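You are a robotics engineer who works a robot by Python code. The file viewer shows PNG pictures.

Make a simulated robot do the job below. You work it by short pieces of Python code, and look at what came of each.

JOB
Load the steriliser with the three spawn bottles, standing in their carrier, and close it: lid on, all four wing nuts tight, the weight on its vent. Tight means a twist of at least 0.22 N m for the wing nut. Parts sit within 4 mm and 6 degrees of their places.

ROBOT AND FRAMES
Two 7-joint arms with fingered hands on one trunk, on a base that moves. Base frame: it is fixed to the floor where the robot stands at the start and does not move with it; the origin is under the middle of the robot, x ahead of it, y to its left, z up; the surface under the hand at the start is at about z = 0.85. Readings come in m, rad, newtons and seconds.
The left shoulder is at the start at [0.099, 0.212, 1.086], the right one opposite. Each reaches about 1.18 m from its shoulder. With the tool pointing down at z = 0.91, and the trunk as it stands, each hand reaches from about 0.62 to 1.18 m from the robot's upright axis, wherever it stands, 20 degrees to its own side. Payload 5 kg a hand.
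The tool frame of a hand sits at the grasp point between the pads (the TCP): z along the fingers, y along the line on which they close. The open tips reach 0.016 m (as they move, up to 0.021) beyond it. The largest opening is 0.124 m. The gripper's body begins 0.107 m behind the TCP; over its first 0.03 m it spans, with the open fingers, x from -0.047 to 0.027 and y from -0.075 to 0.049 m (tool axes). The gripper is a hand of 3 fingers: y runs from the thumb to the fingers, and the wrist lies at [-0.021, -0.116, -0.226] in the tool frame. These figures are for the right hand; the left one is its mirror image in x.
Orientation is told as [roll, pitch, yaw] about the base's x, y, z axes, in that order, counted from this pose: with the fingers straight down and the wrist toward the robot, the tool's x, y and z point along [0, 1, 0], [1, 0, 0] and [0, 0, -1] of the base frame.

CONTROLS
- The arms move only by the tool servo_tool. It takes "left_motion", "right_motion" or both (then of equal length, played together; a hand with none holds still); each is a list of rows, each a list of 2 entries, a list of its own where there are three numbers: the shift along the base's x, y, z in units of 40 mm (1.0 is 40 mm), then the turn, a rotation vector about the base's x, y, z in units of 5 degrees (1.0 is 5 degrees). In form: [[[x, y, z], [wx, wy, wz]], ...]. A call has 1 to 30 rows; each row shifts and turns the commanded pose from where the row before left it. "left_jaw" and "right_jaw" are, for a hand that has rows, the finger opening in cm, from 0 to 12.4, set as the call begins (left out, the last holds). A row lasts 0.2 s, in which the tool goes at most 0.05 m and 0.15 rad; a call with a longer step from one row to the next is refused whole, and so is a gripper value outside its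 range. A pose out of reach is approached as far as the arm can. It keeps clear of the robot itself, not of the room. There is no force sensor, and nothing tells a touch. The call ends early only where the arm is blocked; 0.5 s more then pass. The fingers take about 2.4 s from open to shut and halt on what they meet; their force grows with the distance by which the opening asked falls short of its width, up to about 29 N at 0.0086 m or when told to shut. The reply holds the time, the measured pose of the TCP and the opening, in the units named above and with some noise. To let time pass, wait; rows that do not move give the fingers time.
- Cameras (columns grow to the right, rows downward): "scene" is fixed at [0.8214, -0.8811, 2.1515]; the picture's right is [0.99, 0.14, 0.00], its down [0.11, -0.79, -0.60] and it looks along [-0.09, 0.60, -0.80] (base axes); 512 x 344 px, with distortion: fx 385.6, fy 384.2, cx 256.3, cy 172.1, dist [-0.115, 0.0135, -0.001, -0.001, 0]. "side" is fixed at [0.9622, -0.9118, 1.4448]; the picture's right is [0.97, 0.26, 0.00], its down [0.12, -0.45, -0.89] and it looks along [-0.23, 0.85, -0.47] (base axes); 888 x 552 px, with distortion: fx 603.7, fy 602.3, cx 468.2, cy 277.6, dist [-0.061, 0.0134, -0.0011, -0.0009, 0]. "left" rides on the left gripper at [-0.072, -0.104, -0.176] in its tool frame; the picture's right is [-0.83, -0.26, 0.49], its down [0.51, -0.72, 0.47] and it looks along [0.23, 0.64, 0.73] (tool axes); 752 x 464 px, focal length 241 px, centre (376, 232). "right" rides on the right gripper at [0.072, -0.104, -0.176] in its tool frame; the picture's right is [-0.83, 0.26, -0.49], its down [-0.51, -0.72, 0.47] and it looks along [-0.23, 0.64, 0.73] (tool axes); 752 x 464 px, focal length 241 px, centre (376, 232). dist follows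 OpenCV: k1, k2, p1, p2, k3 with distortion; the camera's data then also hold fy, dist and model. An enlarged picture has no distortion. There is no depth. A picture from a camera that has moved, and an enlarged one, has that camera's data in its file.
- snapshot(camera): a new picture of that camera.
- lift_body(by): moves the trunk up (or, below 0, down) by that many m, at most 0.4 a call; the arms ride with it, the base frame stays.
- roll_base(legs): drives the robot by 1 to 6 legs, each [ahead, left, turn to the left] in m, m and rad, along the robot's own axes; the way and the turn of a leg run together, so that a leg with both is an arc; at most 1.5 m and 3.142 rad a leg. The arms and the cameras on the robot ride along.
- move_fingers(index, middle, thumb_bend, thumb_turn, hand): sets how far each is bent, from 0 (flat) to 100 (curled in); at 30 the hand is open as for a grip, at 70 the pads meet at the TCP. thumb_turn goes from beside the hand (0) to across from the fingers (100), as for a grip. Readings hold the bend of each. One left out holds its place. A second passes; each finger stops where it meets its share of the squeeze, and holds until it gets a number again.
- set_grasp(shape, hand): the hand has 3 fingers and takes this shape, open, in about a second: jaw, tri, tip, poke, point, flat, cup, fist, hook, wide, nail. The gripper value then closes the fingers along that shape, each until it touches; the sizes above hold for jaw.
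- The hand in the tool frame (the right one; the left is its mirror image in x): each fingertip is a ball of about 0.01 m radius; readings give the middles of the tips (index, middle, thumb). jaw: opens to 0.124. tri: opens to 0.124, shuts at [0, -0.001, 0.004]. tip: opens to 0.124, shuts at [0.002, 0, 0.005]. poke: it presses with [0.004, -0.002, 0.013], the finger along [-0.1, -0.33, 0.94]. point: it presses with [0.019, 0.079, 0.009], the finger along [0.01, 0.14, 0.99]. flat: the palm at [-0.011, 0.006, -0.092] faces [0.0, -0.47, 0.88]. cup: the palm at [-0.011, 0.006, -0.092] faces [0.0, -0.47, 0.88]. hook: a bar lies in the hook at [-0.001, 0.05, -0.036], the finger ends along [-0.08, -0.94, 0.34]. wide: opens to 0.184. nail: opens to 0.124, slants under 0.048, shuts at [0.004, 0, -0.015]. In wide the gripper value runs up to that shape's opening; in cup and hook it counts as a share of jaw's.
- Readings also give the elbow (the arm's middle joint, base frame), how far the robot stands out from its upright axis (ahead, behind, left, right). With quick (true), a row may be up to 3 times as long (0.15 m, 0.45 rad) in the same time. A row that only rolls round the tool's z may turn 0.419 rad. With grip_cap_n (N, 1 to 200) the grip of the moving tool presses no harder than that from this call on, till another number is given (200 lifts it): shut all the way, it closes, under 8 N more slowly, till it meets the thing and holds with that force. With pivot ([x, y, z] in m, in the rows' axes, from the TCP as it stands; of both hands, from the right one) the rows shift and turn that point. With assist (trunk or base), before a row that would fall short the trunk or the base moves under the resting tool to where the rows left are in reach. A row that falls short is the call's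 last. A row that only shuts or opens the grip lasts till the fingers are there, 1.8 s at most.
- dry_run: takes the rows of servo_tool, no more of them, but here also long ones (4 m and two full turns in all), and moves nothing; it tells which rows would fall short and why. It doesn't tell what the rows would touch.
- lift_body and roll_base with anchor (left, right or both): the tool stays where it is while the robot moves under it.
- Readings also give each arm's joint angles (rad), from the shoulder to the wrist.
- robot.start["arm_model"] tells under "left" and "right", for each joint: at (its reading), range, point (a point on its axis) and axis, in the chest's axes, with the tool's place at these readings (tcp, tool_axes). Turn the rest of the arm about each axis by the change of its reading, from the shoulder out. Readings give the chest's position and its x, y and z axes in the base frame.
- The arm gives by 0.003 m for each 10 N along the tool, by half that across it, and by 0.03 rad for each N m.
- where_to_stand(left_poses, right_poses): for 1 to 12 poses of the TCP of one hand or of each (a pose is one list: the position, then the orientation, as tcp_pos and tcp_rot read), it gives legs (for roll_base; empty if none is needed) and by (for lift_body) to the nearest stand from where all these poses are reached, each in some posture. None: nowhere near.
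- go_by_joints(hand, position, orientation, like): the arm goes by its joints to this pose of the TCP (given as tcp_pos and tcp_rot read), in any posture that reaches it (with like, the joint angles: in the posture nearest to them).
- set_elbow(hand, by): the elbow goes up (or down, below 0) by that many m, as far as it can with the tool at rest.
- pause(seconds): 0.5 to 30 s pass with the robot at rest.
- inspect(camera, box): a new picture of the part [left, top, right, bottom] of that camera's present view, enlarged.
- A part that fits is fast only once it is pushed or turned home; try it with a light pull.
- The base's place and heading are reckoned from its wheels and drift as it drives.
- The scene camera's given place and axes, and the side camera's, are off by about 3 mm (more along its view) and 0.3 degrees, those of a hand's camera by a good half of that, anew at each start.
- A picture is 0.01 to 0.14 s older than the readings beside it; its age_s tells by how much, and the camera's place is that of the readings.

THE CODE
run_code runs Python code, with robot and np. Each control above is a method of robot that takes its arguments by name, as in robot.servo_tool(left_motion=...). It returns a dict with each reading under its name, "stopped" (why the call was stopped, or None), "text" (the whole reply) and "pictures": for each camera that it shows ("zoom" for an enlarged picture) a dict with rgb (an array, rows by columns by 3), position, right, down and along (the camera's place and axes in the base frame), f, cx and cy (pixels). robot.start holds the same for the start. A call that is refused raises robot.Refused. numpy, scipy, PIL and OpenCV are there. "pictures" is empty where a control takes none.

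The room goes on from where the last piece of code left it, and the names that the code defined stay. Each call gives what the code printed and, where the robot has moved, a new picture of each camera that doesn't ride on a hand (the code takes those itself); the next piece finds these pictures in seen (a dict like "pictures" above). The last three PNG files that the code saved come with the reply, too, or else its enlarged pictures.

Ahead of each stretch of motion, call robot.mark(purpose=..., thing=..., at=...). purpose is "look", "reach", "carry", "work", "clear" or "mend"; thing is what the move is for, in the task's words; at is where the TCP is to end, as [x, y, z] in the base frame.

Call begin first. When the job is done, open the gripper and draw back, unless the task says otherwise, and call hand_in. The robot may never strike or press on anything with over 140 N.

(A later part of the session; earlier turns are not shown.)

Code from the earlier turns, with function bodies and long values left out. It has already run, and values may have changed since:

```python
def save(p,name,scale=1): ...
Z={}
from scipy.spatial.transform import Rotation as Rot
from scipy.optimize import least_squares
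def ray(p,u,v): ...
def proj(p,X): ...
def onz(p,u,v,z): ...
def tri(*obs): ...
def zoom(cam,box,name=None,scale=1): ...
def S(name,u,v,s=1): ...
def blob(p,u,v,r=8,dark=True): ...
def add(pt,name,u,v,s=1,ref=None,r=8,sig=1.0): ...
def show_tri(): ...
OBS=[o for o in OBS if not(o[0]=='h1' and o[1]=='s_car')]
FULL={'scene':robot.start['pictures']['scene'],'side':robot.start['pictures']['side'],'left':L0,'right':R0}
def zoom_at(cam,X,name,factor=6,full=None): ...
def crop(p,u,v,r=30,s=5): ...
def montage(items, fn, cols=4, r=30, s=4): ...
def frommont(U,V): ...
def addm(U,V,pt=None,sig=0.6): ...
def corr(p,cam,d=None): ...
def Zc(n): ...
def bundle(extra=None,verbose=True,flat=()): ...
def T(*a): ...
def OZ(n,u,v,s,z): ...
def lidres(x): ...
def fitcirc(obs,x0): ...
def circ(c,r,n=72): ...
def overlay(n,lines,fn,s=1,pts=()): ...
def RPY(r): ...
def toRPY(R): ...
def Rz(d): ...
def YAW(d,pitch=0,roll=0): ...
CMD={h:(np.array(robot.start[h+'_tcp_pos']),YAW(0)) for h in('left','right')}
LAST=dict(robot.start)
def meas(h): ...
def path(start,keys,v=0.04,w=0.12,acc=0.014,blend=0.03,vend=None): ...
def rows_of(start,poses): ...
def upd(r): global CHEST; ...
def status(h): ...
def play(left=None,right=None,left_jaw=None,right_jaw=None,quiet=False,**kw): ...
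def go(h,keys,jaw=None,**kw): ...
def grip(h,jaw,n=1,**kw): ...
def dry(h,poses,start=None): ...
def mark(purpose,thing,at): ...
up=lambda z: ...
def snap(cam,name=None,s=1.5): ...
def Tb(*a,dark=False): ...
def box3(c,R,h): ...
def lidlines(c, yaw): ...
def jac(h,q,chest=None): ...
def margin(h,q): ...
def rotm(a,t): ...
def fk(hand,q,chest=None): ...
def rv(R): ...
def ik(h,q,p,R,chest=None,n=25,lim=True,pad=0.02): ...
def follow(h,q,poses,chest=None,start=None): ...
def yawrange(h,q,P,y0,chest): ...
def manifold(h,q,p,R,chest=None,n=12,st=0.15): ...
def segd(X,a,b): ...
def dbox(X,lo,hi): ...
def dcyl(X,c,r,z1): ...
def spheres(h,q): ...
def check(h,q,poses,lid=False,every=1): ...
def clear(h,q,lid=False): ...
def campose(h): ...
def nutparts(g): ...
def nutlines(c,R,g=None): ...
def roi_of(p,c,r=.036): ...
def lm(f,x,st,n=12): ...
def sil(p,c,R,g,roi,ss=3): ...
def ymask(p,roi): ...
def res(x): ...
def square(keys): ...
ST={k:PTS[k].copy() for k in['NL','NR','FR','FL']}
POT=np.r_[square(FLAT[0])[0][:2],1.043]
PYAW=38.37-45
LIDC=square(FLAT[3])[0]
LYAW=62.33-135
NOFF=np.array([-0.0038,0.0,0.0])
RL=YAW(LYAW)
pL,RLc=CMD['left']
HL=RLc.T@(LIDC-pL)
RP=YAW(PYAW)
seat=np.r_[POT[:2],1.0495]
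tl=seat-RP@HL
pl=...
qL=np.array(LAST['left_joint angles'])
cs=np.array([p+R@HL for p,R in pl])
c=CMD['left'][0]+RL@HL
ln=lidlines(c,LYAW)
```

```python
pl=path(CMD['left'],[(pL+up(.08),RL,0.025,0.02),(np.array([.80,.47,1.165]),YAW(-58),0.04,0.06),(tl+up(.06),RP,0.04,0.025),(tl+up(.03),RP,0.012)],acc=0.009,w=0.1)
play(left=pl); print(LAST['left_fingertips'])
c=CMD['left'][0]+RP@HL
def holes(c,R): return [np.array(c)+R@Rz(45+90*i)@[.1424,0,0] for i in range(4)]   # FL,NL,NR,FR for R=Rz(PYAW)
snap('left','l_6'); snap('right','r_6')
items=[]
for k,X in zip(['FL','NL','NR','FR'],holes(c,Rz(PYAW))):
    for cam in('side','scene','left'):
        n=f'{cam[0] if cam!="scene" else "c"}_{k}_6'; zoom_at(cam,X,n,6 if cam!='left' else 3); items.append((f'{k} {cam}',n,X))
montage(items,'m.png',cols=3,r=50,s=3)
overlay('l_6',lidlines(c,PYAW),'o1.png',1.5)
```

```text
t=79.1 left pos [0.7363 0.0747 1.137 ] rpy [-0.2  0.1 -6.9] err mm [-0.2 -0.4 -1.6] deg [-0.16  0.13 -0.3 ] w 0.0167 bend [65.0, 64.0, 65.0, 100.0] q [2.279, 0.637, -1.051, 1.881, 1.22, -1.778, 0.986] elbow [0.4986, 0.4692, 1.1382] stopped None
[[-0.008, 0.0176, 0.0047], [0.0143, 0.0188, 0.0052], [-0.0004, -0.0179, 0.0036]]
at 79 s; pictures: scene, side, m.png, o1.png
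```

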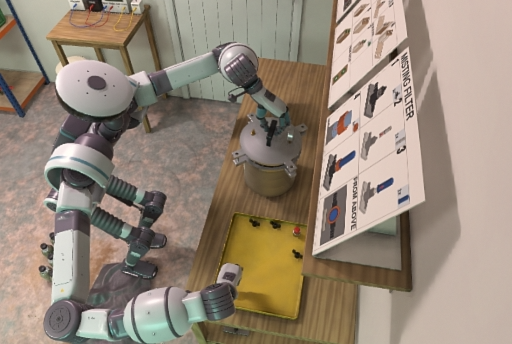

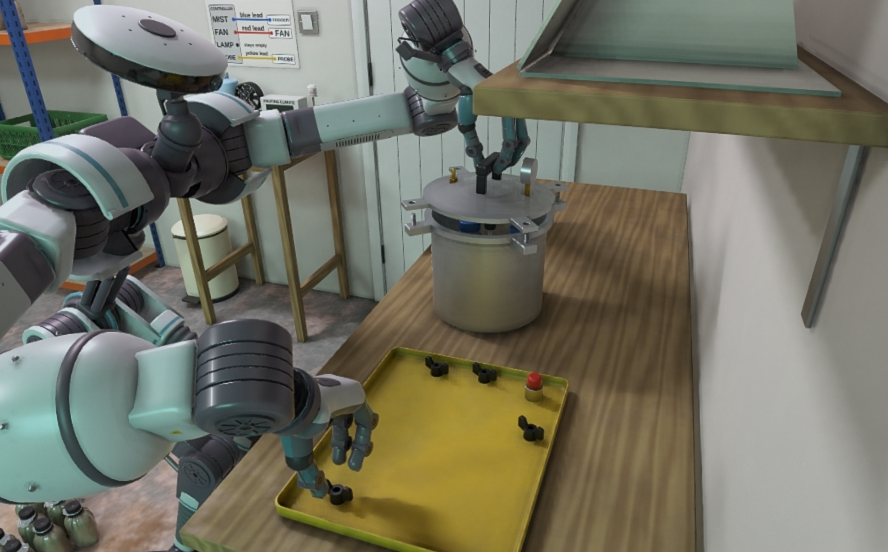

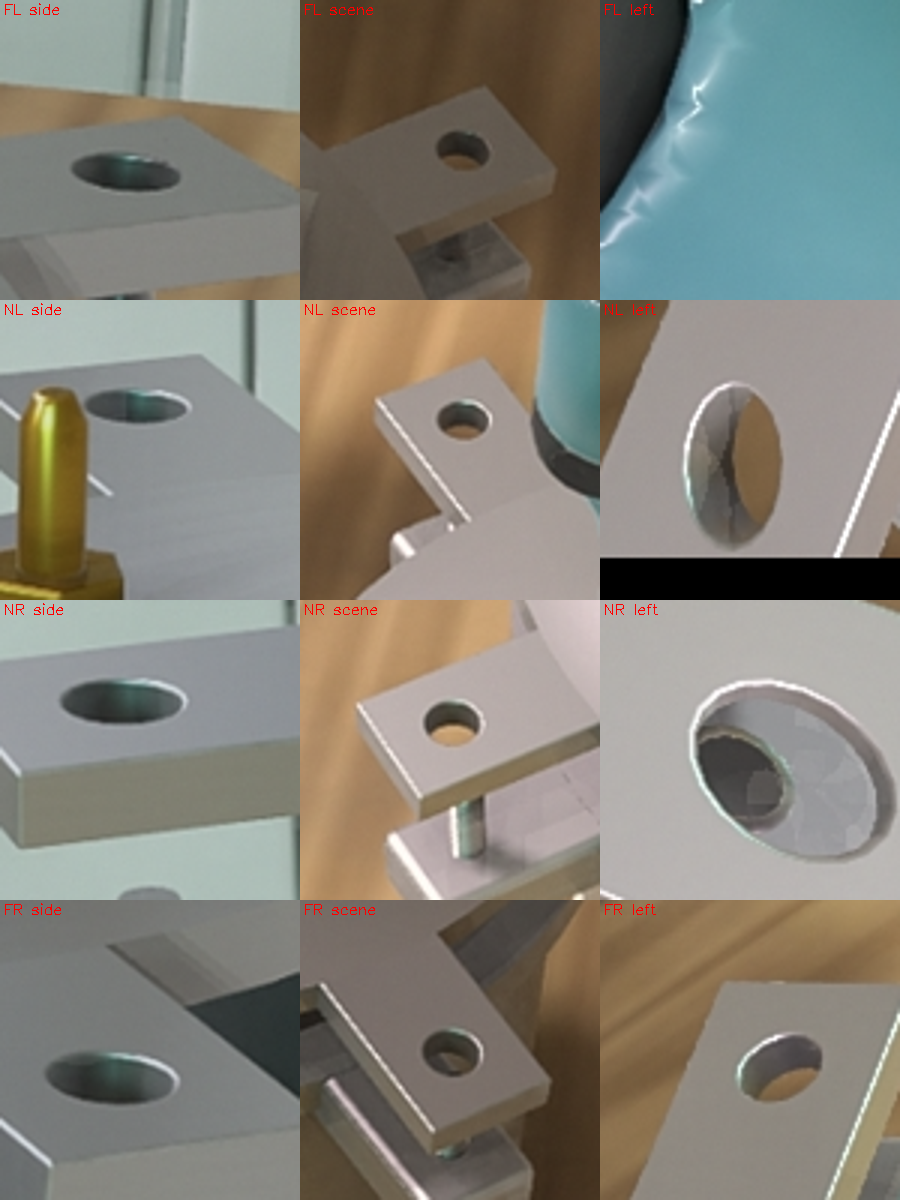

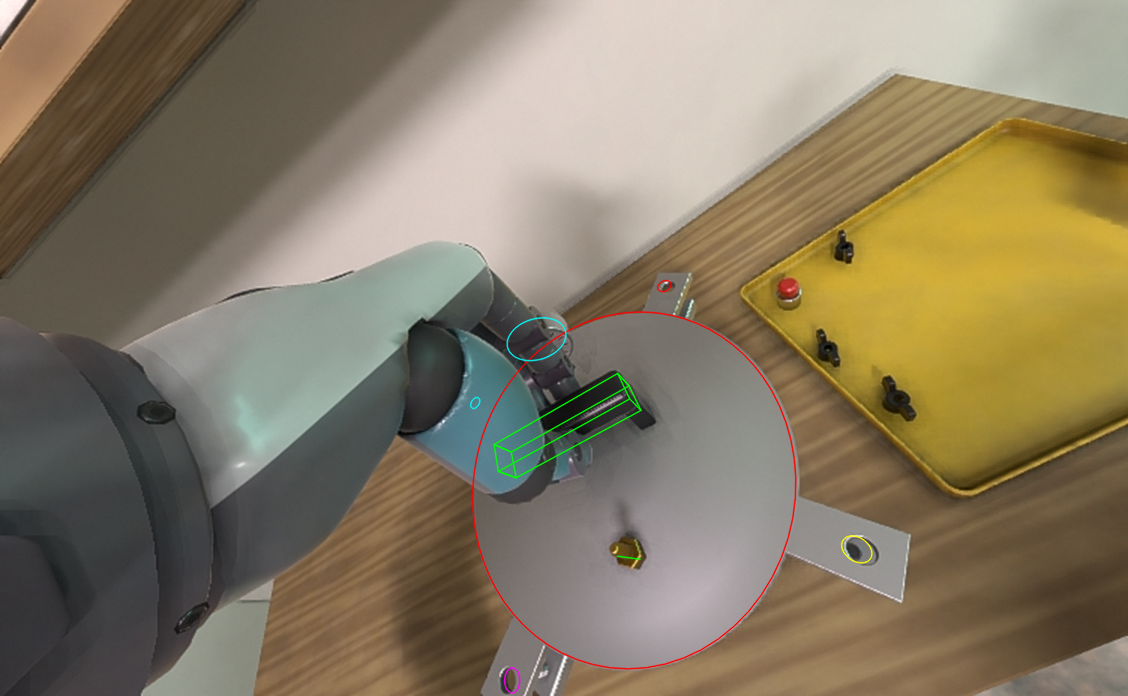

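```python
def fit_lid(uvs,c0,R0_):
    ob=[frommont(U,V) for U,V in uvs]; idx={'FL':0,'NL':1,'NR':2,'FR':3}
    def res(x):
        hs=holes(c0+x[:3]/1000,Rot.from_rotvec(np.radians(x[3:])).as_matrix()@R0_); r=[]
        for lab,n,u,v in ob:
            o,d=ray(Zc(n),u,v); e=hs[idx[lab.split()[0]]]-o; r+=list((e-d*(e@d))*1000)
        return np.array(r)
    s=least_squares(res,np.zeros(6)); print(s.x,'rms',np.sqrt((s.fun**2).mean()*3))
    return c0+s.x[:3]/1000,Rot.from_rotvec(np.radians(s.x[3:])).as_matrix()@R0_
cl,Rl=fit_lid([(126,172),(463,150),(139,406),(464,419),(733,466),(124,701),(453,723),(793,770),(112,1078),(453,1052),(780,1068)],c,Rz(PYAW))
for k,X in zip(['FL','NL','NR','FR'],holes(cl,Rl)): print(k,(X-ST[k])*1000)
```

```text
[-0.8344 -1.4677  0.8146  0.3555  2.0881 -0.3683] rms 0.22363480170796027
FL [-0.2917 -2.1134 13.2036]
NL [-0.1154 -1.018  20.7098]
NR [-1.3455 -0.6021 20.2684]
FR [-1.5848 -2.1372 12.8464]
at 79 s; pictures: none, as the robot has not moved
```

```python
def retarget(h,cur_c,cur_R,des_c,des_R):
    p,R=CMD[h]; D=des_R@cur_R.T; return des_c+D@(p-cur_c),D@R
des=np.r_[POT[:2],1.0745]
pt,Rt=retarget('left',cl,Rl,des,Rz(PYAW))
go('left',[(pt,Rt,0.005)])
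def lidshots(c,tag):
    snap('left'); items=[]
    for k,X in zip(['FL','NL','NR','FR'],holes(c,Rz(PYAW))):
        for cam in('side','scene','left'):
            n=f'{cam[0] if cam!="scene" else "c"}_{k}_{tag}'; zoom_at(cam,X,n,6 if cam!='left' else 3); items.append((f'{k} {cam}',n,X))
    montage(items,'m.png',cols=3,r=50,s=3)
lidshots(des,7)
```

```text
t=80.1 left pos [0.7366 0.0772 1.1301] rpy [-0.1 -1.9 -6.5] err mm [ 1.4  0.3 -2.6] deg [ 0.02  0.17 -0.21] w 0.0167 bend [65.0, 64.0, 65.0, 100.0] q [2.267, 0.654, -1.052, 1.918, 1.187, -1.761, 1.004] elbow [0.4893, 0.477, 1.1316] stopped None
at 80 s; pictures: scene, side, m.png
```

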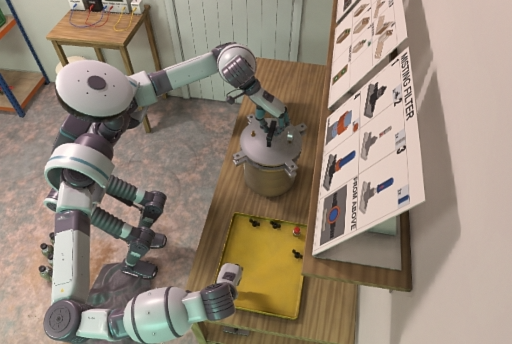

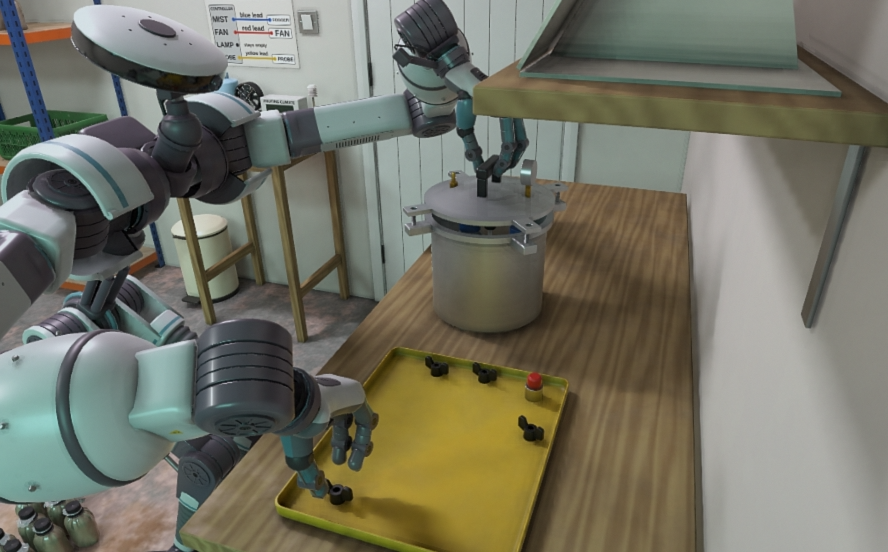

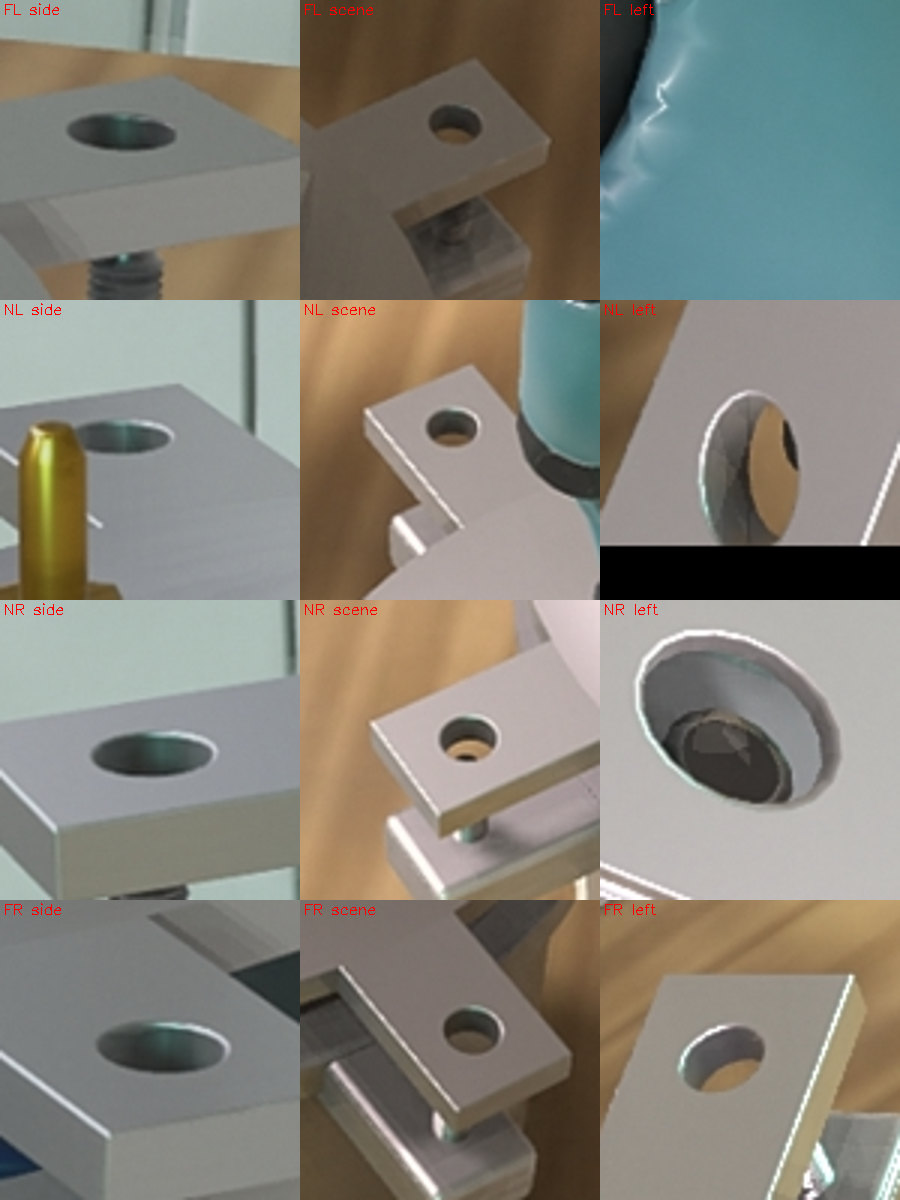

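```python
cl,Rl=fit_lid([(122,132),(455,123),(122,436),(452,427),(749,474),(154,753),(468,737),(739,720),(164,1046),(473,1029),(722,1058)],des,Rz(PYAW))
for k,X in zip(['FL','NL','NR','FR'],holes(cl,Rl)): print(k,(X-ST[k])*1000)
```

```text
[ 0.1198  1.1322 -0.0244  0.3772  0.2496  1.1236] rms 0.8271099431800979
FL [-1.5937  3.3667 11.0031]
NL [-2.1216 -0.7302 12.0879]
NR [ 1.8648 -0.8825 10.7909]
FR [2.3298 2.7747 9.7903]
at 80 s; pictures: none, as the robot has not moved
```

```python
a=fit_lid([(122,132),(455,123),(122,436),(452,427),(154,753),(468,737),(164,1046),(473,1029)],des,Rz(PYAW))
a=fit_lid([(122,132),(122,436),(749,474),(154,753),(739,720),(164,1046),(722,1058)],des,Rz(PYAW))
for n in ['s_FL_7','c_FL_7','l_FL_7','s_NL_7','l_NL_7','l_NR_7','s_FR_7','l_FR_7']: print(n,Z[n]['age_s'],Z[n]['position'])
print(FULL['left']['position'])
lidshots(des,8); print(FULL['left']['position'],FULL['left']['age_s'])
```

```text
[-0.4179  1.9635 -0.8676  0.4601  0.2676  1.114 ] rms 0.2567094815094149
[ 0.5194  1.0504 -0.0905  0.3878  0.1906  1.1067] rms 0.8201214544847955
s_FL_7 0.074 [ 0.9622 -0.9118  1.4448]
c_FL_7 0.095 [ 0.8214 -0.8811  2.1515]
l_FL_7 0.068 [0.6179 0.0183 1.3038]
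s_NL_7 0.074 [ 0.9622 -0.9118  1.4448]
l_NL_7 0.068 [0.6179 0.0183 1.3038]
l_NR_7 0.068 [0.6179 0.0183 1.3038]
s_FR_7 0.074 [ 0.9622 -0.9118  1.4448]
l_FR_7 0.068 [0.6179 0.0183 1.3038]
[0.6179 0.0183 1.3038]
[0.6179 0.0183 1.3038] 0.068
at 80 s; pictures: m.png
```

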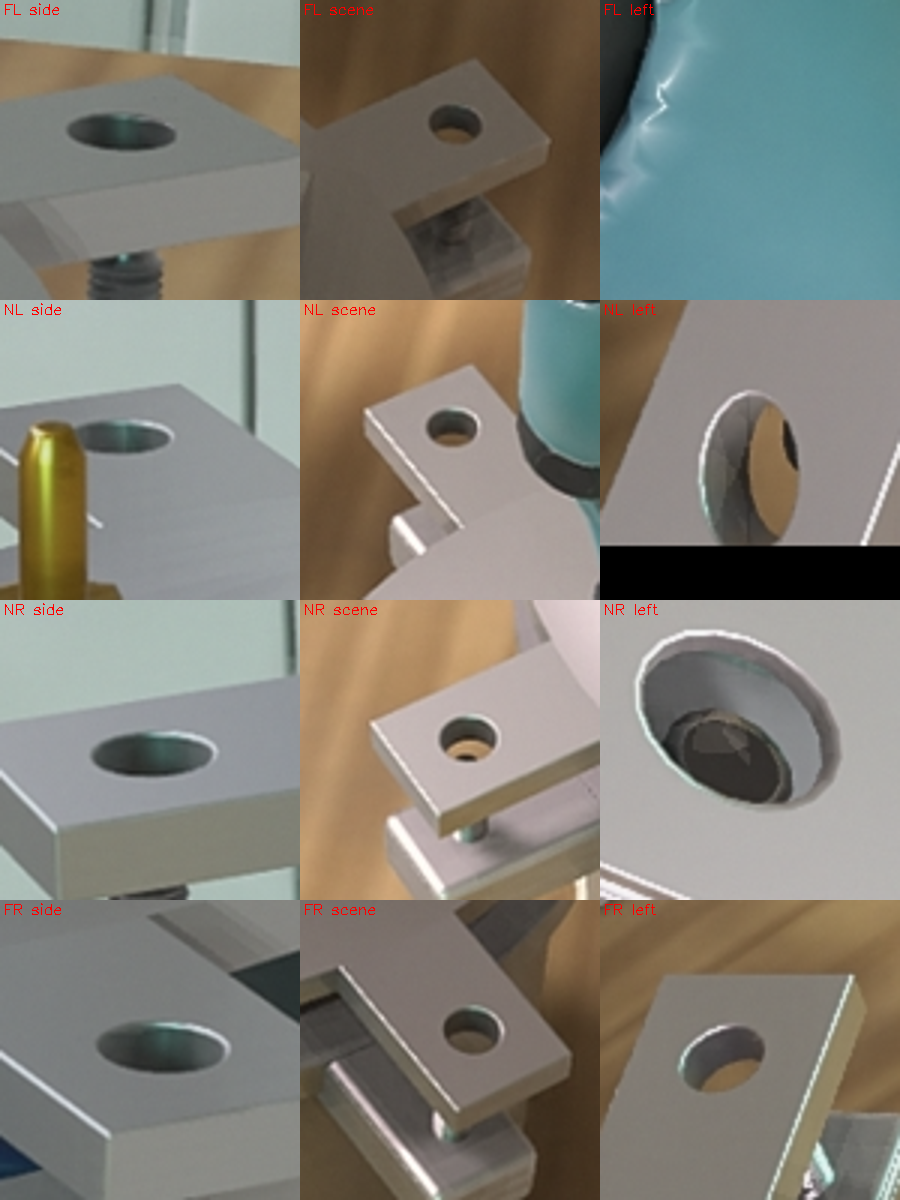

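```python
upd(robot.pause(seconds=0.7)); status('left')
lidshots(des,9); print(FULL['left']['position'],FULL['left']['age_s'])
```

```text
t=80.8 left pos [0.7366 0.0771 1.1302] rpy [-0.1 -1.9 -6.5] err mm [ 1.4  0.2 -2.5] deg [ 0.02  0.17 -0.21] w 0.0167 bend [65.0, 64.0, 65.0, 100.0] q [2.267, 0.653, -1.052, 1.918, 1.187, -1.761, 1.004] elbow [0.4893, 0.477, 1.1316] stopped None
[0.6179 0.0182 1.304 ] 0.099
at 81 s; pictures: scene, side, m.png
```

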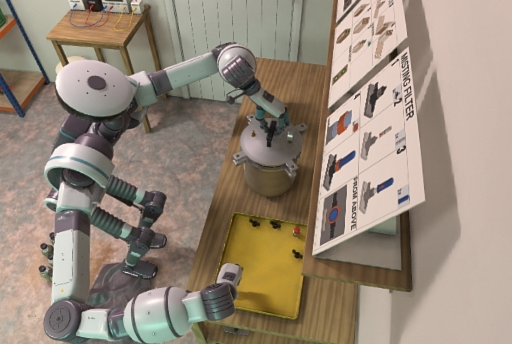

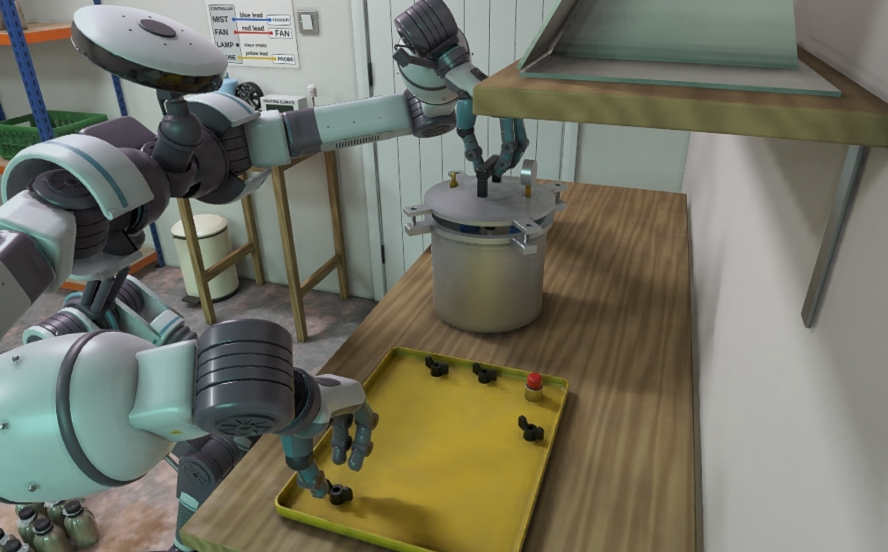

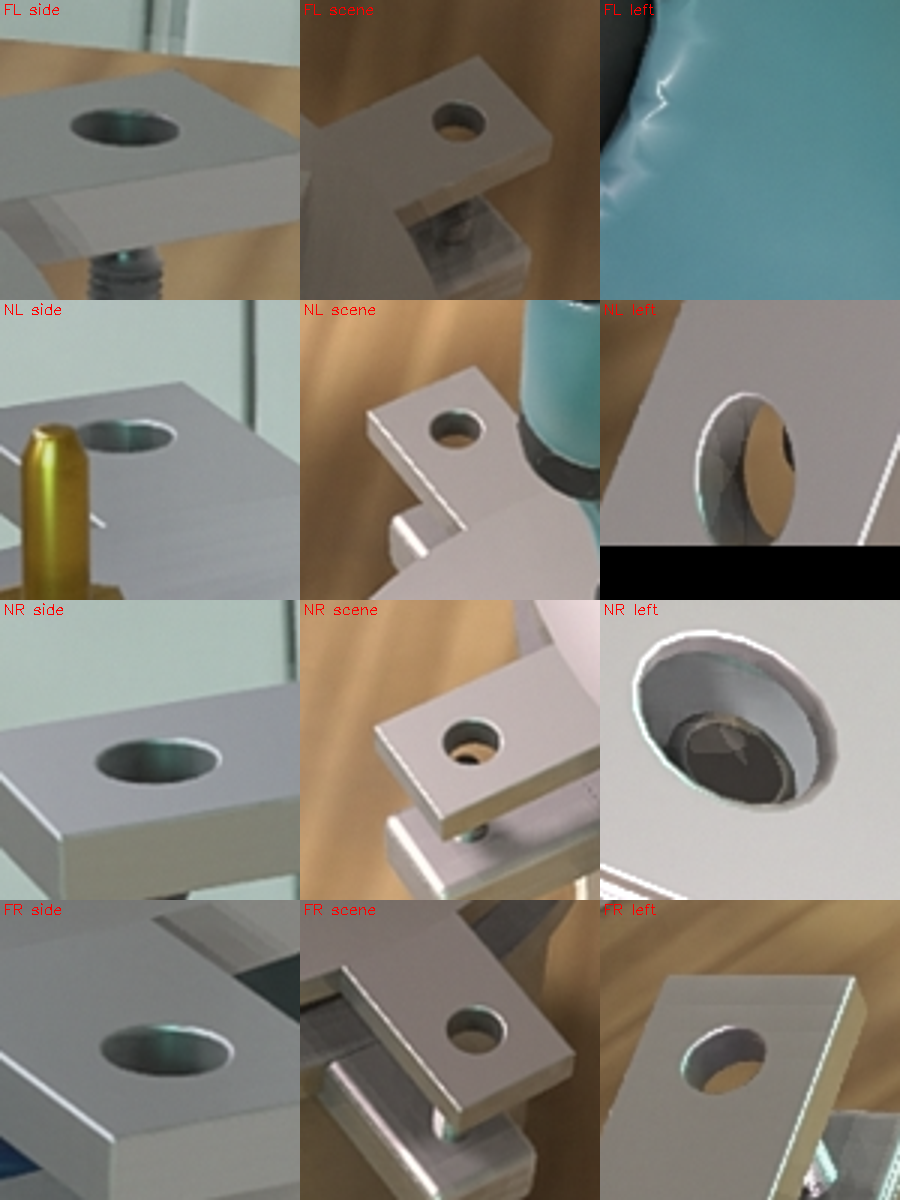

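```python
cl,Rl=fit_lid([(125,128),(459,121),(124,435),(456,428),(159,761),(472,741),(168,1050),(476,1028)],des,Rz(PYAW))
for k,X in zip(['FL','NL','NR','FR'],holes(cl,Rl)): print(k,(X-ST[k])*1000)
# studs as the two fixed cameras alone see them
for k in ST:
    print(k,(tri(*[(Zc(n),u,v) for pt,n,u,v,s in OBS if pt==k and n[0] in 'sc'])[0]-ST[k])*1000)
```

```text
[ 0.1478  1.9282 -0.9447  0.6626  0.0698  1.136 ] rms 0.17448616153757562
FL [-1.5849  4.1817 10.8763]
NL [-2.1189  0.0419 11.4384]
NR [ 1.912  -0.1054  9.077 ]
FR [2.3831 3.5947 8.5991]
NL [ 0.1761 -0.4039  0.128 ]
NR [0.1314 0.0264 0.0519]
FR [-0.0543 -0.4484  0.2318]
FL [-0.0001 -0.1409  0.047 ]
at 81 s; pictures: none, as the robot has not moved
```

```python
des=np.r_[POT[:2]+[0,-0.0002],1.0722]
pt,Rt=retarget('left',cl,Rl,des,Rz(PYAW))
play(left=path(CMD['left'],[(pt,Rt,0.003)])+[(pt,Rt)])
def lidshots(c,tag):
    items=[]
    for k,X in zip(['FL','NL','NR','FR'],holes(c,Rz(PYAW))):
        for cam in('side','scene'):
            n=f'{cam[0] if cam!="scene" else "c"}_{k}_{tag}'; zoom_at(cam,X,n,6); items.append((f'{k} {cam}',n,X))
    montage(items,'m.png',cols=4,r=45,s=3)
lidshots(des,10)
```

```text
t=81.7 left pos [0.736  0.0753 1.1293] rpy [-0.6 -2.3 -7.5] err mm [ 1.  -0.2 -2.1] deg [ 0.18 -0.11 -0.13] w 0.0167 bend [65.0, 64.0, 65.0, 100.0] q [2.26, 0.658, -1.047, 1.922, 1.189, -1.745, 0.991] elbow [0.4952, 0.4788, 1.1283] stopped None
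at 82 s; pictures: scene, side, m.png
```

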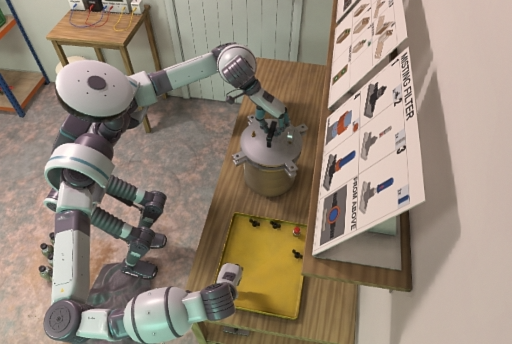

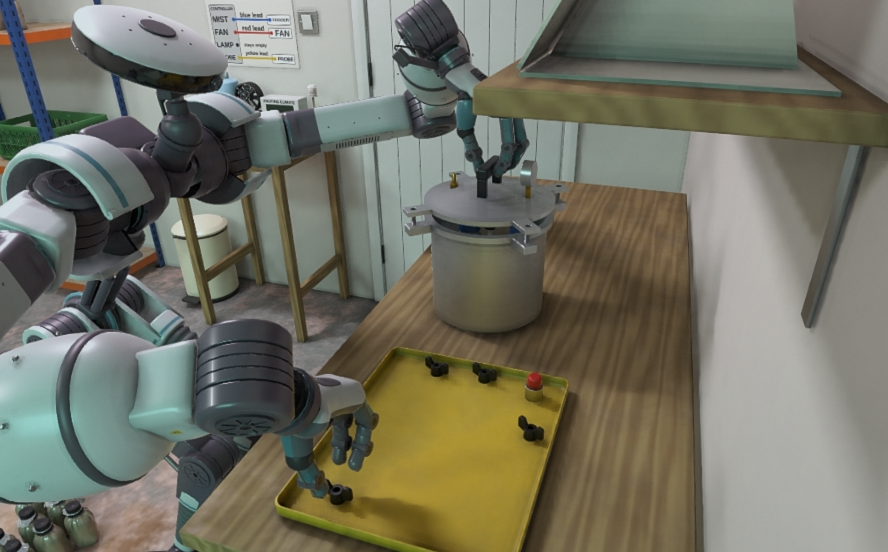

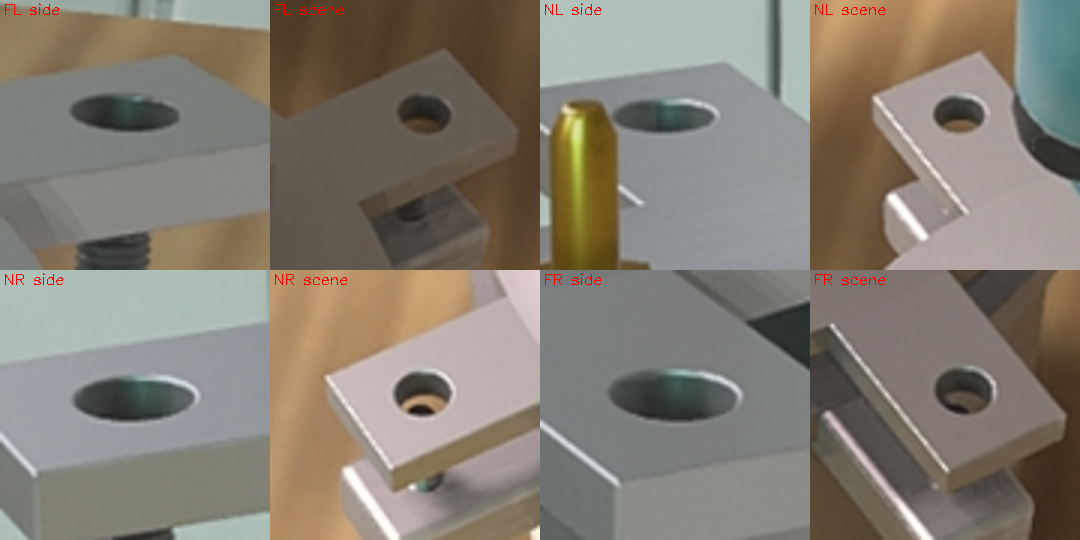

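```python
cl,Rl=fit_lid([(125,112),(425,113),(666,115),(960,114),(136,398),(423,393),(676,395),(965,391)],des,Rz(PYAW))
for k,X in zip(['FL','NL','NR','FR'],holes(cl,Rl)): print(k,(X-ST[k])*1000)
```

```text
[ 0.7918 -0.2711  0.8095  0.4257 -0.0488  0.2983] rms 0.1412874957693845
FL [ 0.3708  0.1688 10.1843]
NL [ 0.1398 -1.0395 10.2552]
NR [ 1.2443 -0.8911  8.6775]
FR [ 1.4124 -0.1225  8.6908]
at 82 s; pictures: none, as the robot has not moved
```

```python
p1,R1_=retarget('left',cl,Rl,np.r_[POT[:2]+[0.0001,-0.0002],1.0708],Rz(PYAW+0.08))
e0=meas('left')[0][2]-CMD['left'][0][2]
go('left',[(p1,R1_,0.003,0.0005),(p1-up(0.010),R1_,0.003)])
e1=meas('left')[0][2]-CMD['left'][0][2]
if e1-e0<0.0018:
    go('left',[(p1-up(0.0222),R1_,0.005)])
zoom('side',[395,140,575,270],'s_lid'); zoom('scene',[228,110,312,180],'c_lid')
ln=lidlines(seat,PYAW)
overlay('s_lid',ln[:1],'o1.png',1.3);overlay('c_lid',ln[:1],'o2.png',2)
```

```text
t=83.1 left pos [0.734  0.0766 1.1182] rpy [-1.  -2.2 -7.4] err mm [-0.3  0.4 -1. ] deg [0.17 0.01 0.19] w 0.0154 bend [65.0, 64.0, 65.0, 100.0] q [2.238, 0.668, -1.045, 1.943, 1.178, -1.733, 1.004] elbow [0.4892, 0.4829, 1.1206] stopped None
t=83.9 left pos [0.7339 0.0775 1.1082] rpy [-1.  -2.4 -7.4] err mm [-0.4  1.3  1.2] deg [ 0.15 -0.16  0.19] w 0.0156 bend [65.0, 64.0, 65.0, 100.0] q [2.231, 0.675, -1.056, 1.951, 1.173, -1.721, 1.011] elbow [0.4892, 0.4868, 1.1171] stopped None
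at 84 s; pictures: scene, side, c_lid.png, o1.png, o2.png
```

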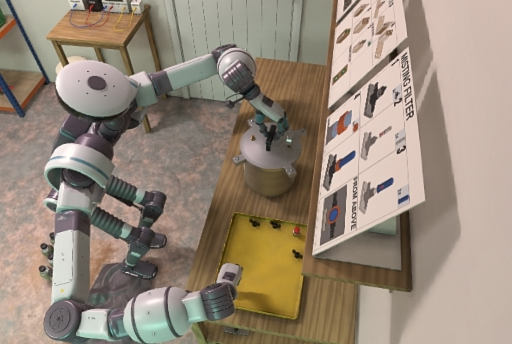

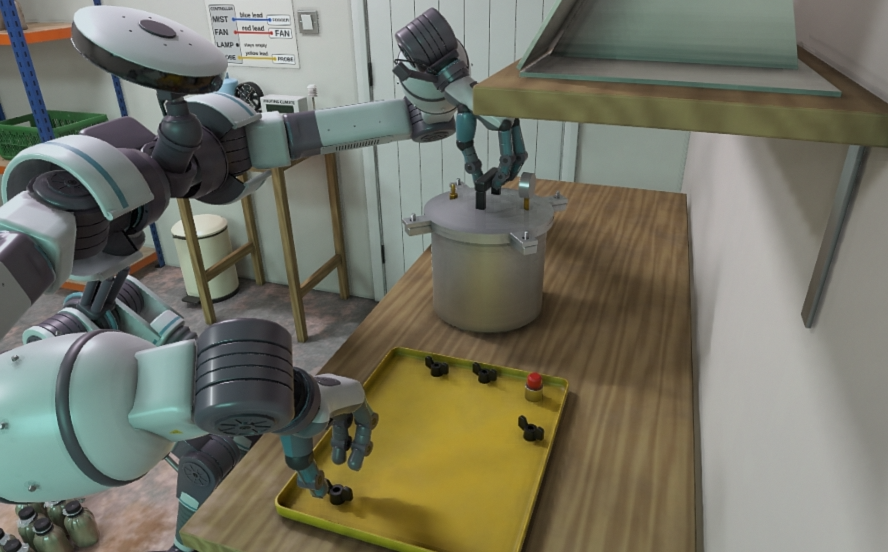

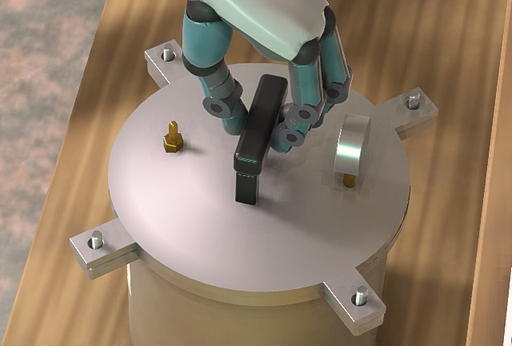

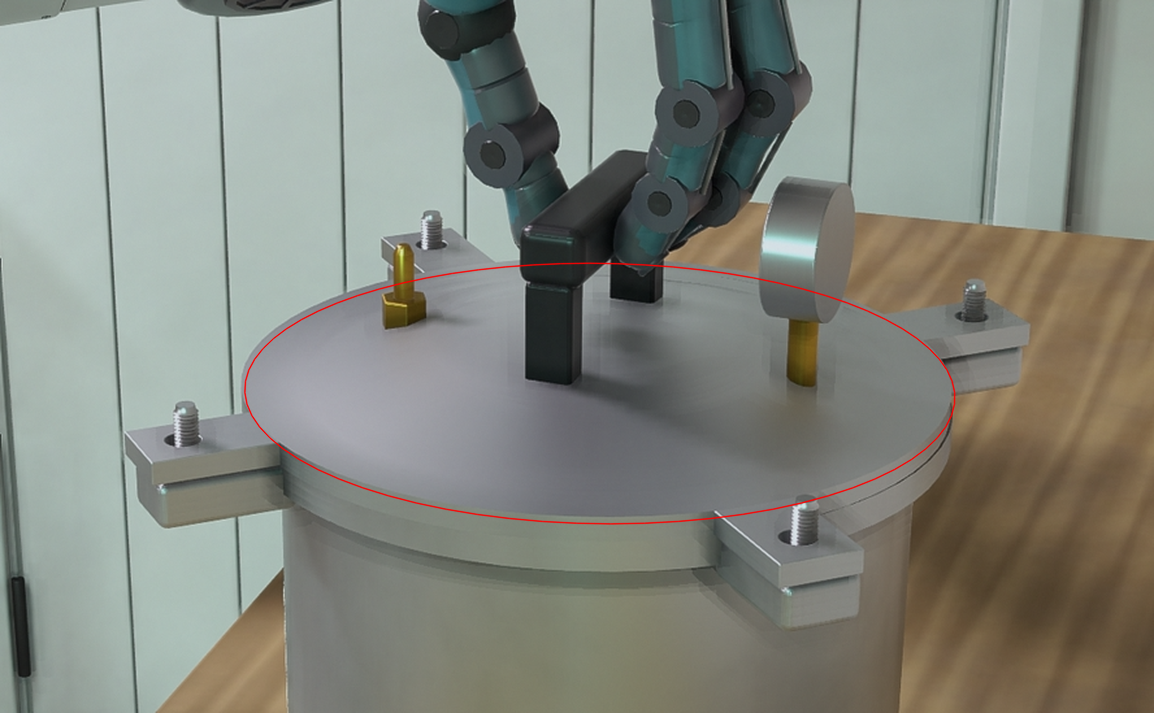

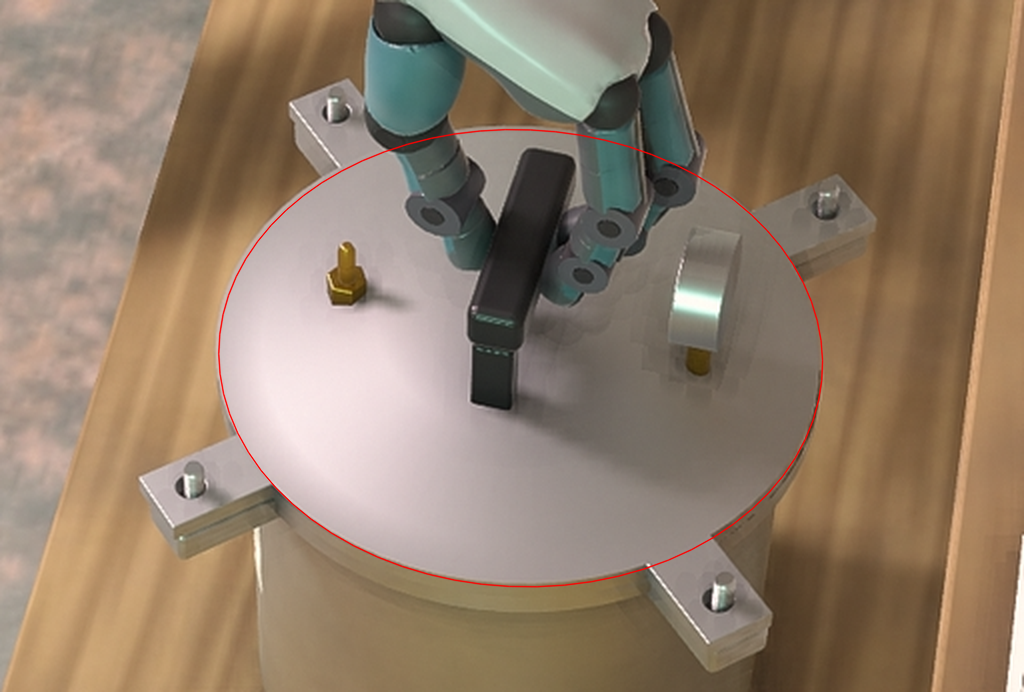

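```python
def handcam(h,p,R):
    sx=1 if h=='right' else -1
    return dict(position=p+R@[.072*sx,-.104,-.176],right=R@[-.83,.26*sx,-.49*sx],down=R@[-.51*sx,-.72,.47],along=R@[-.23*sx,.64,.73],f=241.2,cx=376,cy=232)
def stroke_poses(k,y0,y1,z=1.075,n=10): return [(np.r_[ST[k][:2],z]-YAW(y)@NOFF,YAW(y)) for y in np.linspace(y0,y1,n)]
qR=np.array(LAST['right_joint angles']); RS={}
for k in ST:
    qs,e=follow('right',qR,[(np.array([.68,-.3,1.12]),YAW(90)),(np.r_[ST[k][:2],1.14],YAW(90))]); print(k,end=' ')
    RS[k]=check('right',qs[-1],stroke_poses(k,90,-90),lid=True)
    print('   q7',[round(float(q[6]),2) for q in RS[k]],'q1',[round(float(q[0]),2) for q in RS[k]][::3])
qL=np.array(LAST['left_joint angles'])
def allsph(h,q):
    X,r=spheres(h,q); p,R,_,_=fk(h,q); sx=1 if h=='right' else -1
    e=np.array([p+R@v for v in([0,0,-.02],[0,.03,-.07],[0,-.04,-.07],[-.01*sx,-.03,-.13])])
    return np.vstack([X,e]),np.r_[r,.04,.04,.04,.045]
for P,y in[((.70,.46,1.10),-45),((.70,.50,1.10),-50),((.74,.48,1.08),-55),((.76,.46,1.05),-55),((.72,.46,1.15),-40)]:
    (q,),e=follow('left',qL,[(np.array(P),YAW(y))]); X,r=allsph('left',q)
    d=min((np.linalg.norm(X[:,None]-allsph('right',qq)[0][None],axis=2)-r[:,None]-allsph('right',qq)[1][None]).min() for k in RS for qq in RS[k])
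    print(P,y,q,'gap',round(d,3),clear('left',q),proj(handcam('left',np.array(P),YAW(y)),np.array(list(ST.values()))).round(0).tolist())
```

```text
NL right ik err 0.0 margin 0.02 {'shelf': 0.178, 'table': 0.189, 'pot': 0.065, 'lid': 0.069} qend [ 2.8631 -0.1533 -1.9259  1.3171  2.1378 -1.9871  2.8153] elbow [ 0.4758 -0.1056  1.3637]
   q7 [-0.15, 0.27, 0.69, 1.08, 1.43, 1.74, 2.05, 2.34, 2.59, 2.82] q1 [2.22, 2.41, 2.56, 2.86]
NR right ik err 0.0 margin 0.02 {'shelf': 0.193, 'table': 0.161, 'pot': 0.12, 'lid': 0.092} qend [ 2.8797  0.2799 -1.8973  1.7777  2.0324 -1.9871  2.8731] elbow [ 0.4717 -0.3114  1.3716]
   q7 [-0.26, 0.11, 0.52, 0.92, 1.29, 1.64, 1.99, 2.33, 2.61, 2.87] q1 [2.14, 2.32, 2.56, 2.88]
FR right ik err 0.0 margin 0.02 {'shelf': 0.017, 'table': 0.175, 'pot': 0.107, 'lid': 0.085} qend [ 2.7423  0.1515 -1.9982  1.2157  1.7766 -1.9869  2.4185] elbow [ 0.5165 -0.2519  1.3195]
   q7 [-0.67, -0.3, 0.11, 0.52, 0.9, 1.24, 1.54, 1.87, 2.17, 2.42] q1 [2.18, 2.27, 2.37, 2.74]
FL right ik err 0.004 margin 0.02 {'shelf': 0.009, 'table': 0.202, 'pot': 0.051, 'lid': 0.056} qend [ 2.6975 -0.3814 -2.3014  0.5581  2.0726 -1.9871  2.2139] elbow [ 0.4923 -0.0091  1.2718]
   q7 [-0.64, -0.22, 0.22, 0.65, 1.02, 1.34, 1.6, 1.84, 2.09, 2.21] q1 [2.25, 2.36, 2.46, 2.7]
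(0.7, 0.46, 1.1) -45 [ 2.0233  1.2445 -0.8103  1.6437  1.7962 -1.561  -0.3405] gap 0.085 {'shelf': 0.221, 'table': 0.279, 'pot': 0.318} [[516.0, 91.0], [570.0, -15.0], [439.0, 28.0], [388.0, 106.0]]
(0.7, 0.5, 1.1) -50 [ 2.0227  1.2468 -0.7996  1.542   1.8439 -1.618  -0.5071] gap 0.117 {'shelf': 0.216, 'table': 0.278, 'pot': 0.356} [[500.0, 72.0], [538.0, -18.0], [422.0, 29.0], [381.0, 99.0]]
(0.74, 0.48, 1.08) -55 [ 2.0248  1.1535 -0.8235  1.4578  1.8256 -1.6242 -0.5968] gap 0.12 {'shelf': 0.171, 'table': 0.247, 'pot': 0.327} [[510.0, 60.0], [534.0, -29.0], [413.0, 27.0], [376.0, 99.0]]
(0.76, 0.46, 1.05) -55 [ 1.9926  1.128  -0.847   1.4646  1.8046 -1.5664 -0.5941] gap 0.125 {'shelf': 0.161, 'table': 0.228, 'pot': 0.291} [[529.0, 35.0], [552.0, -61.0], [414.0, 10.0], [374.0, 86.0]]
(0.72, 0.46, 1.15) -40 [ 2.1289  1.1638 -0.8126  1.5608  1.7214 -1.6408 -0.2524] gap 0.074 {'shelf': 0.196, 'table': 0.274, 'pot': 0.338} [[558.0, 125.0], [622.0, 12.0], [479.0, 42.0], [424.0, 121.0]]
at 84 s; pictures: none, as the robot has not moved
```

```python
RSX=[allsph('right',qq) for k in RS for qq in RS[k]]; RX=np.vstack([a for a,b in RSX]); RR=np.concatenate([b for a,b in RSX])
out=[]
SP=np.array(list(ST.values()))+up(.005)
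for x in(.68,.74,.8):
  for yy in(.42,.47,.52):
    for z in(1.1,1.15,1.2):
      for y in(-20,-35,-50):
        for pitch in(0,-15,-30):
            P=np.array([x,yy,z]);R=YAW(y,pitch); uv=proj(handcam('left',P,R),SP)
            if not((uv[:,0]>455).all() and (uv[:,0]<735).all() and (uv[:,1]>25).all() and (uv[:,1]<440).all()): continue
            (q,),e=follow('left',qL,[(P,R)]); X,r=allsph('left',q)
            d=(np.linalg.norm(X[:,None]-RX[None],axis=2)-r[:,None]-RR[None]).min()
            if e<1e-3 and d>0.07: out.append((round(d,3),P,y,pitch,q,clear('left',q),uv.round(0).tolist()))
for o in sorted(out,key=lambda o:-o[0])[:12]: print(*o)
```

```text
0.179 [0.8  0.52 1.1 ] -50 -30 [ 1.8003  1.2049 -0.6361  1.319   2.1313 -1.2477 -0.8182] {'shelf': 0.204, 'table': 0.219, 'pot': 0.377} [[620.0, 99.0], [638.0, 51.0], [510.0, 111.0], [472.0, 155.0]]
0.164 [0.8  0.52 1.15] -50 -30 [ 1.8995  1.1606 -0.6187  1.2734  2.0708 -1.3296 -0.7552] {'shelf': 0.179, 'table': 0.233, 'pot': 0.396} [[629.0, 136.0], [645.0, 81.0], [518.0, 131.0], [483.0, 177.0]]
0.154 [0.68 0.52 1.1 ] -35 -30 [ 1.7841  1.6629 -0.8651  1.7918  2.2667 -0.8088 -0.6242] {'shelf': 0.337, 'table': 0.321, 'pot': 0.377} [[581.0, 120.0], [655.0, 47.0], [525.0, 102.0], [467.0, 152.0]]
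0.154 [0.8  0.52 1.2 ] -50 -30 [ 2.0073  1.109  -0.6093  1.2133  2.0112 -1.4124 -0.7044] {'shelf': 0.162, 'table': 0.24, 'pot': 0.394} [[638.0, 170.0], [651.0, 109.0], [526.0, 150.0], [493.0, 198.0]]
0.152 [0.74 0.52 1.15] -50 -30 [ 1.8104  1.3161 -0.6108  1.4402  2.1896 -1.2581 -0.7366] {'shelf': 0.234, 'table': 0.273, 'pot': 0.41} [[570.0, 154.0], [597.0, 101.0], [493.0, 142.0], [456.0, 186.0]]
0.15 [0.74 0.52 1.15] -35 -30 [ 1.816   1.4441 -0.6995  1.6235  2.0527 -0.9955 -0.4849] {'shelf': 0.263, 'table': 0.305, 'pot': 0.375} [[659.0, 140.0], [731.0, 56.0], [563.0, 111.0], [503.0, 167.0]]
0.148 [0.74 0.52 1.2 ] -50 -30 [ 1.9189  1.2517 -0.5847  1.3842  2.114  -1.3576 -0.6619] {'shelf': 0.221, 'table': 0.28, 'pot': 0.416} [[580.0, 183.0], [604.0, 126.0], [500.0, 159.0], [466.0, 204.0]]
0.148 [0.8  0.52 1.15] -50 -15 [ 2.0781  1.0796 -0.7312  1.2075  1.8609 -1.5488 -0.6738] {'shelf': 0.143, 'table': 0.239, 'pot': 0.386} [[610.0, 105.0], [628.0, 34.0], [497.0, 84.0], [463.0, 140.0]]
0.146 [0.74 0.52 1.2 ] -35 -30 [ 1.9062  1.3739 -0.6519  1.5699  1.9763 -1.1192 -0.4153] {'shelf': 0.252, 'table': 0.316, 'pot': 0.4} [[667.0, 177.0], [734.0, 92.0], [570.0, 133.0], [514.0, 188.0]]
0.143 [0.74 0.52 1.2 ] -35 -15 [ 2.0944  1.2326 -0.7195  1.4706  1.7773 -1.4603 -0.3245] {'shelf': 0.219, 'table': 0.296, 'pot': 0.405} [[636.0, 150.0], [705.0, 55.0], [548.0, 88.0], [492.0, 151.0]]
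0.139 [0.68 0.52 1.15] -35 -30 [ 1.8203  1.6118 -0.7697  1.7503  2.1896 -0.9202 -0.5208] {'shelf': 0.321, 'table': 0.346, 'pot': 0.397} [[592.0, 154.0], [662.0, 80.0], [533.0, 122.0], [477.0, 173.0]]
0.138 [0.8  0.52 1.2 ] -50 -15 [ 2.1815  1.0253 -0.7278  1.1308  1.8191 -1.6296 -0.6538] {'shelf': 0.133, 'table': 0.248, 'pot': 0.376} [[610.0, 139.0], [627.0, 66.0], [503.0, 105.0], [471.0, 161.0]]
at 84 s; pictures: none, as the robot has not moved
```

```python
PK=np.array([.72,.50,1.17]);RK=YAW(-35,-20)
mark('clear','lid',PK)
grip('left',4.4)
p0,R0_=CMD['left']
pl=path(CMD['left'],[(p0+up(.06),R0_,0.025,0.025),(PK,RK,0.045)])
check('left',qL,pl,lid=True); play(left=pl)
p=snap('left','l_11'); overlay('l_11',[],'o1.png',1.5,pts=list(ST.values()))
items=[]
for k,X in ST.items():
    for cam in('side','scene','left'):
        n=f'{cam[0] if cam!="scene" else "c"}_{k}_11'; zoom_at(cam,X,n,6); items.append((f'{k} {cam}',n,X-up(.004)))
montage(items,'m.png',cols=3,r=48,s=3)
```

```text
t=86.1 left pos [0.7352 0.0764 1.1077] rpy [-1.  -2.5 -7.6] err mm [0.9 0.2 0.7] deg [ 0.13 -0.27  0.02] w 0.043 bend [56.0, 56.0, 57.0, 100.0] q [2.227, 0.677, -1.058, 1.953, 1.169, -1.717, 1.009] elbow [0.4921, 0.4865, 1.1139] stopped None
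left ik err 0.0002 margin 0.25 {'shelf': 0.202, 'table': 0.206, 'pot': 0.119, 'lid': 0.123} qend [ 1.9357  1.3559 -0.677   1.6305  1.8699 -1.2603 -0.311 ] elbow [0.2257 0.6741 1.0807]
t=89.6 left pos [0.72   0.5006 1.1672] rpy [  0.  -20.3 -35.2] err mm [ 0.   0.6 -2.8] deg [-0.16 -0.23 -0.18] w 0.0443 bend [56.0, 56.0, 56.0, 100.0] q [1.916, 1.358, -0.665, 1.632, 1.874, -1.253, -0.319] elbow [0.227, 0.6735, 1.078] stopped None
at 90 s; pictures: scene, side, o1.png, m.png
```

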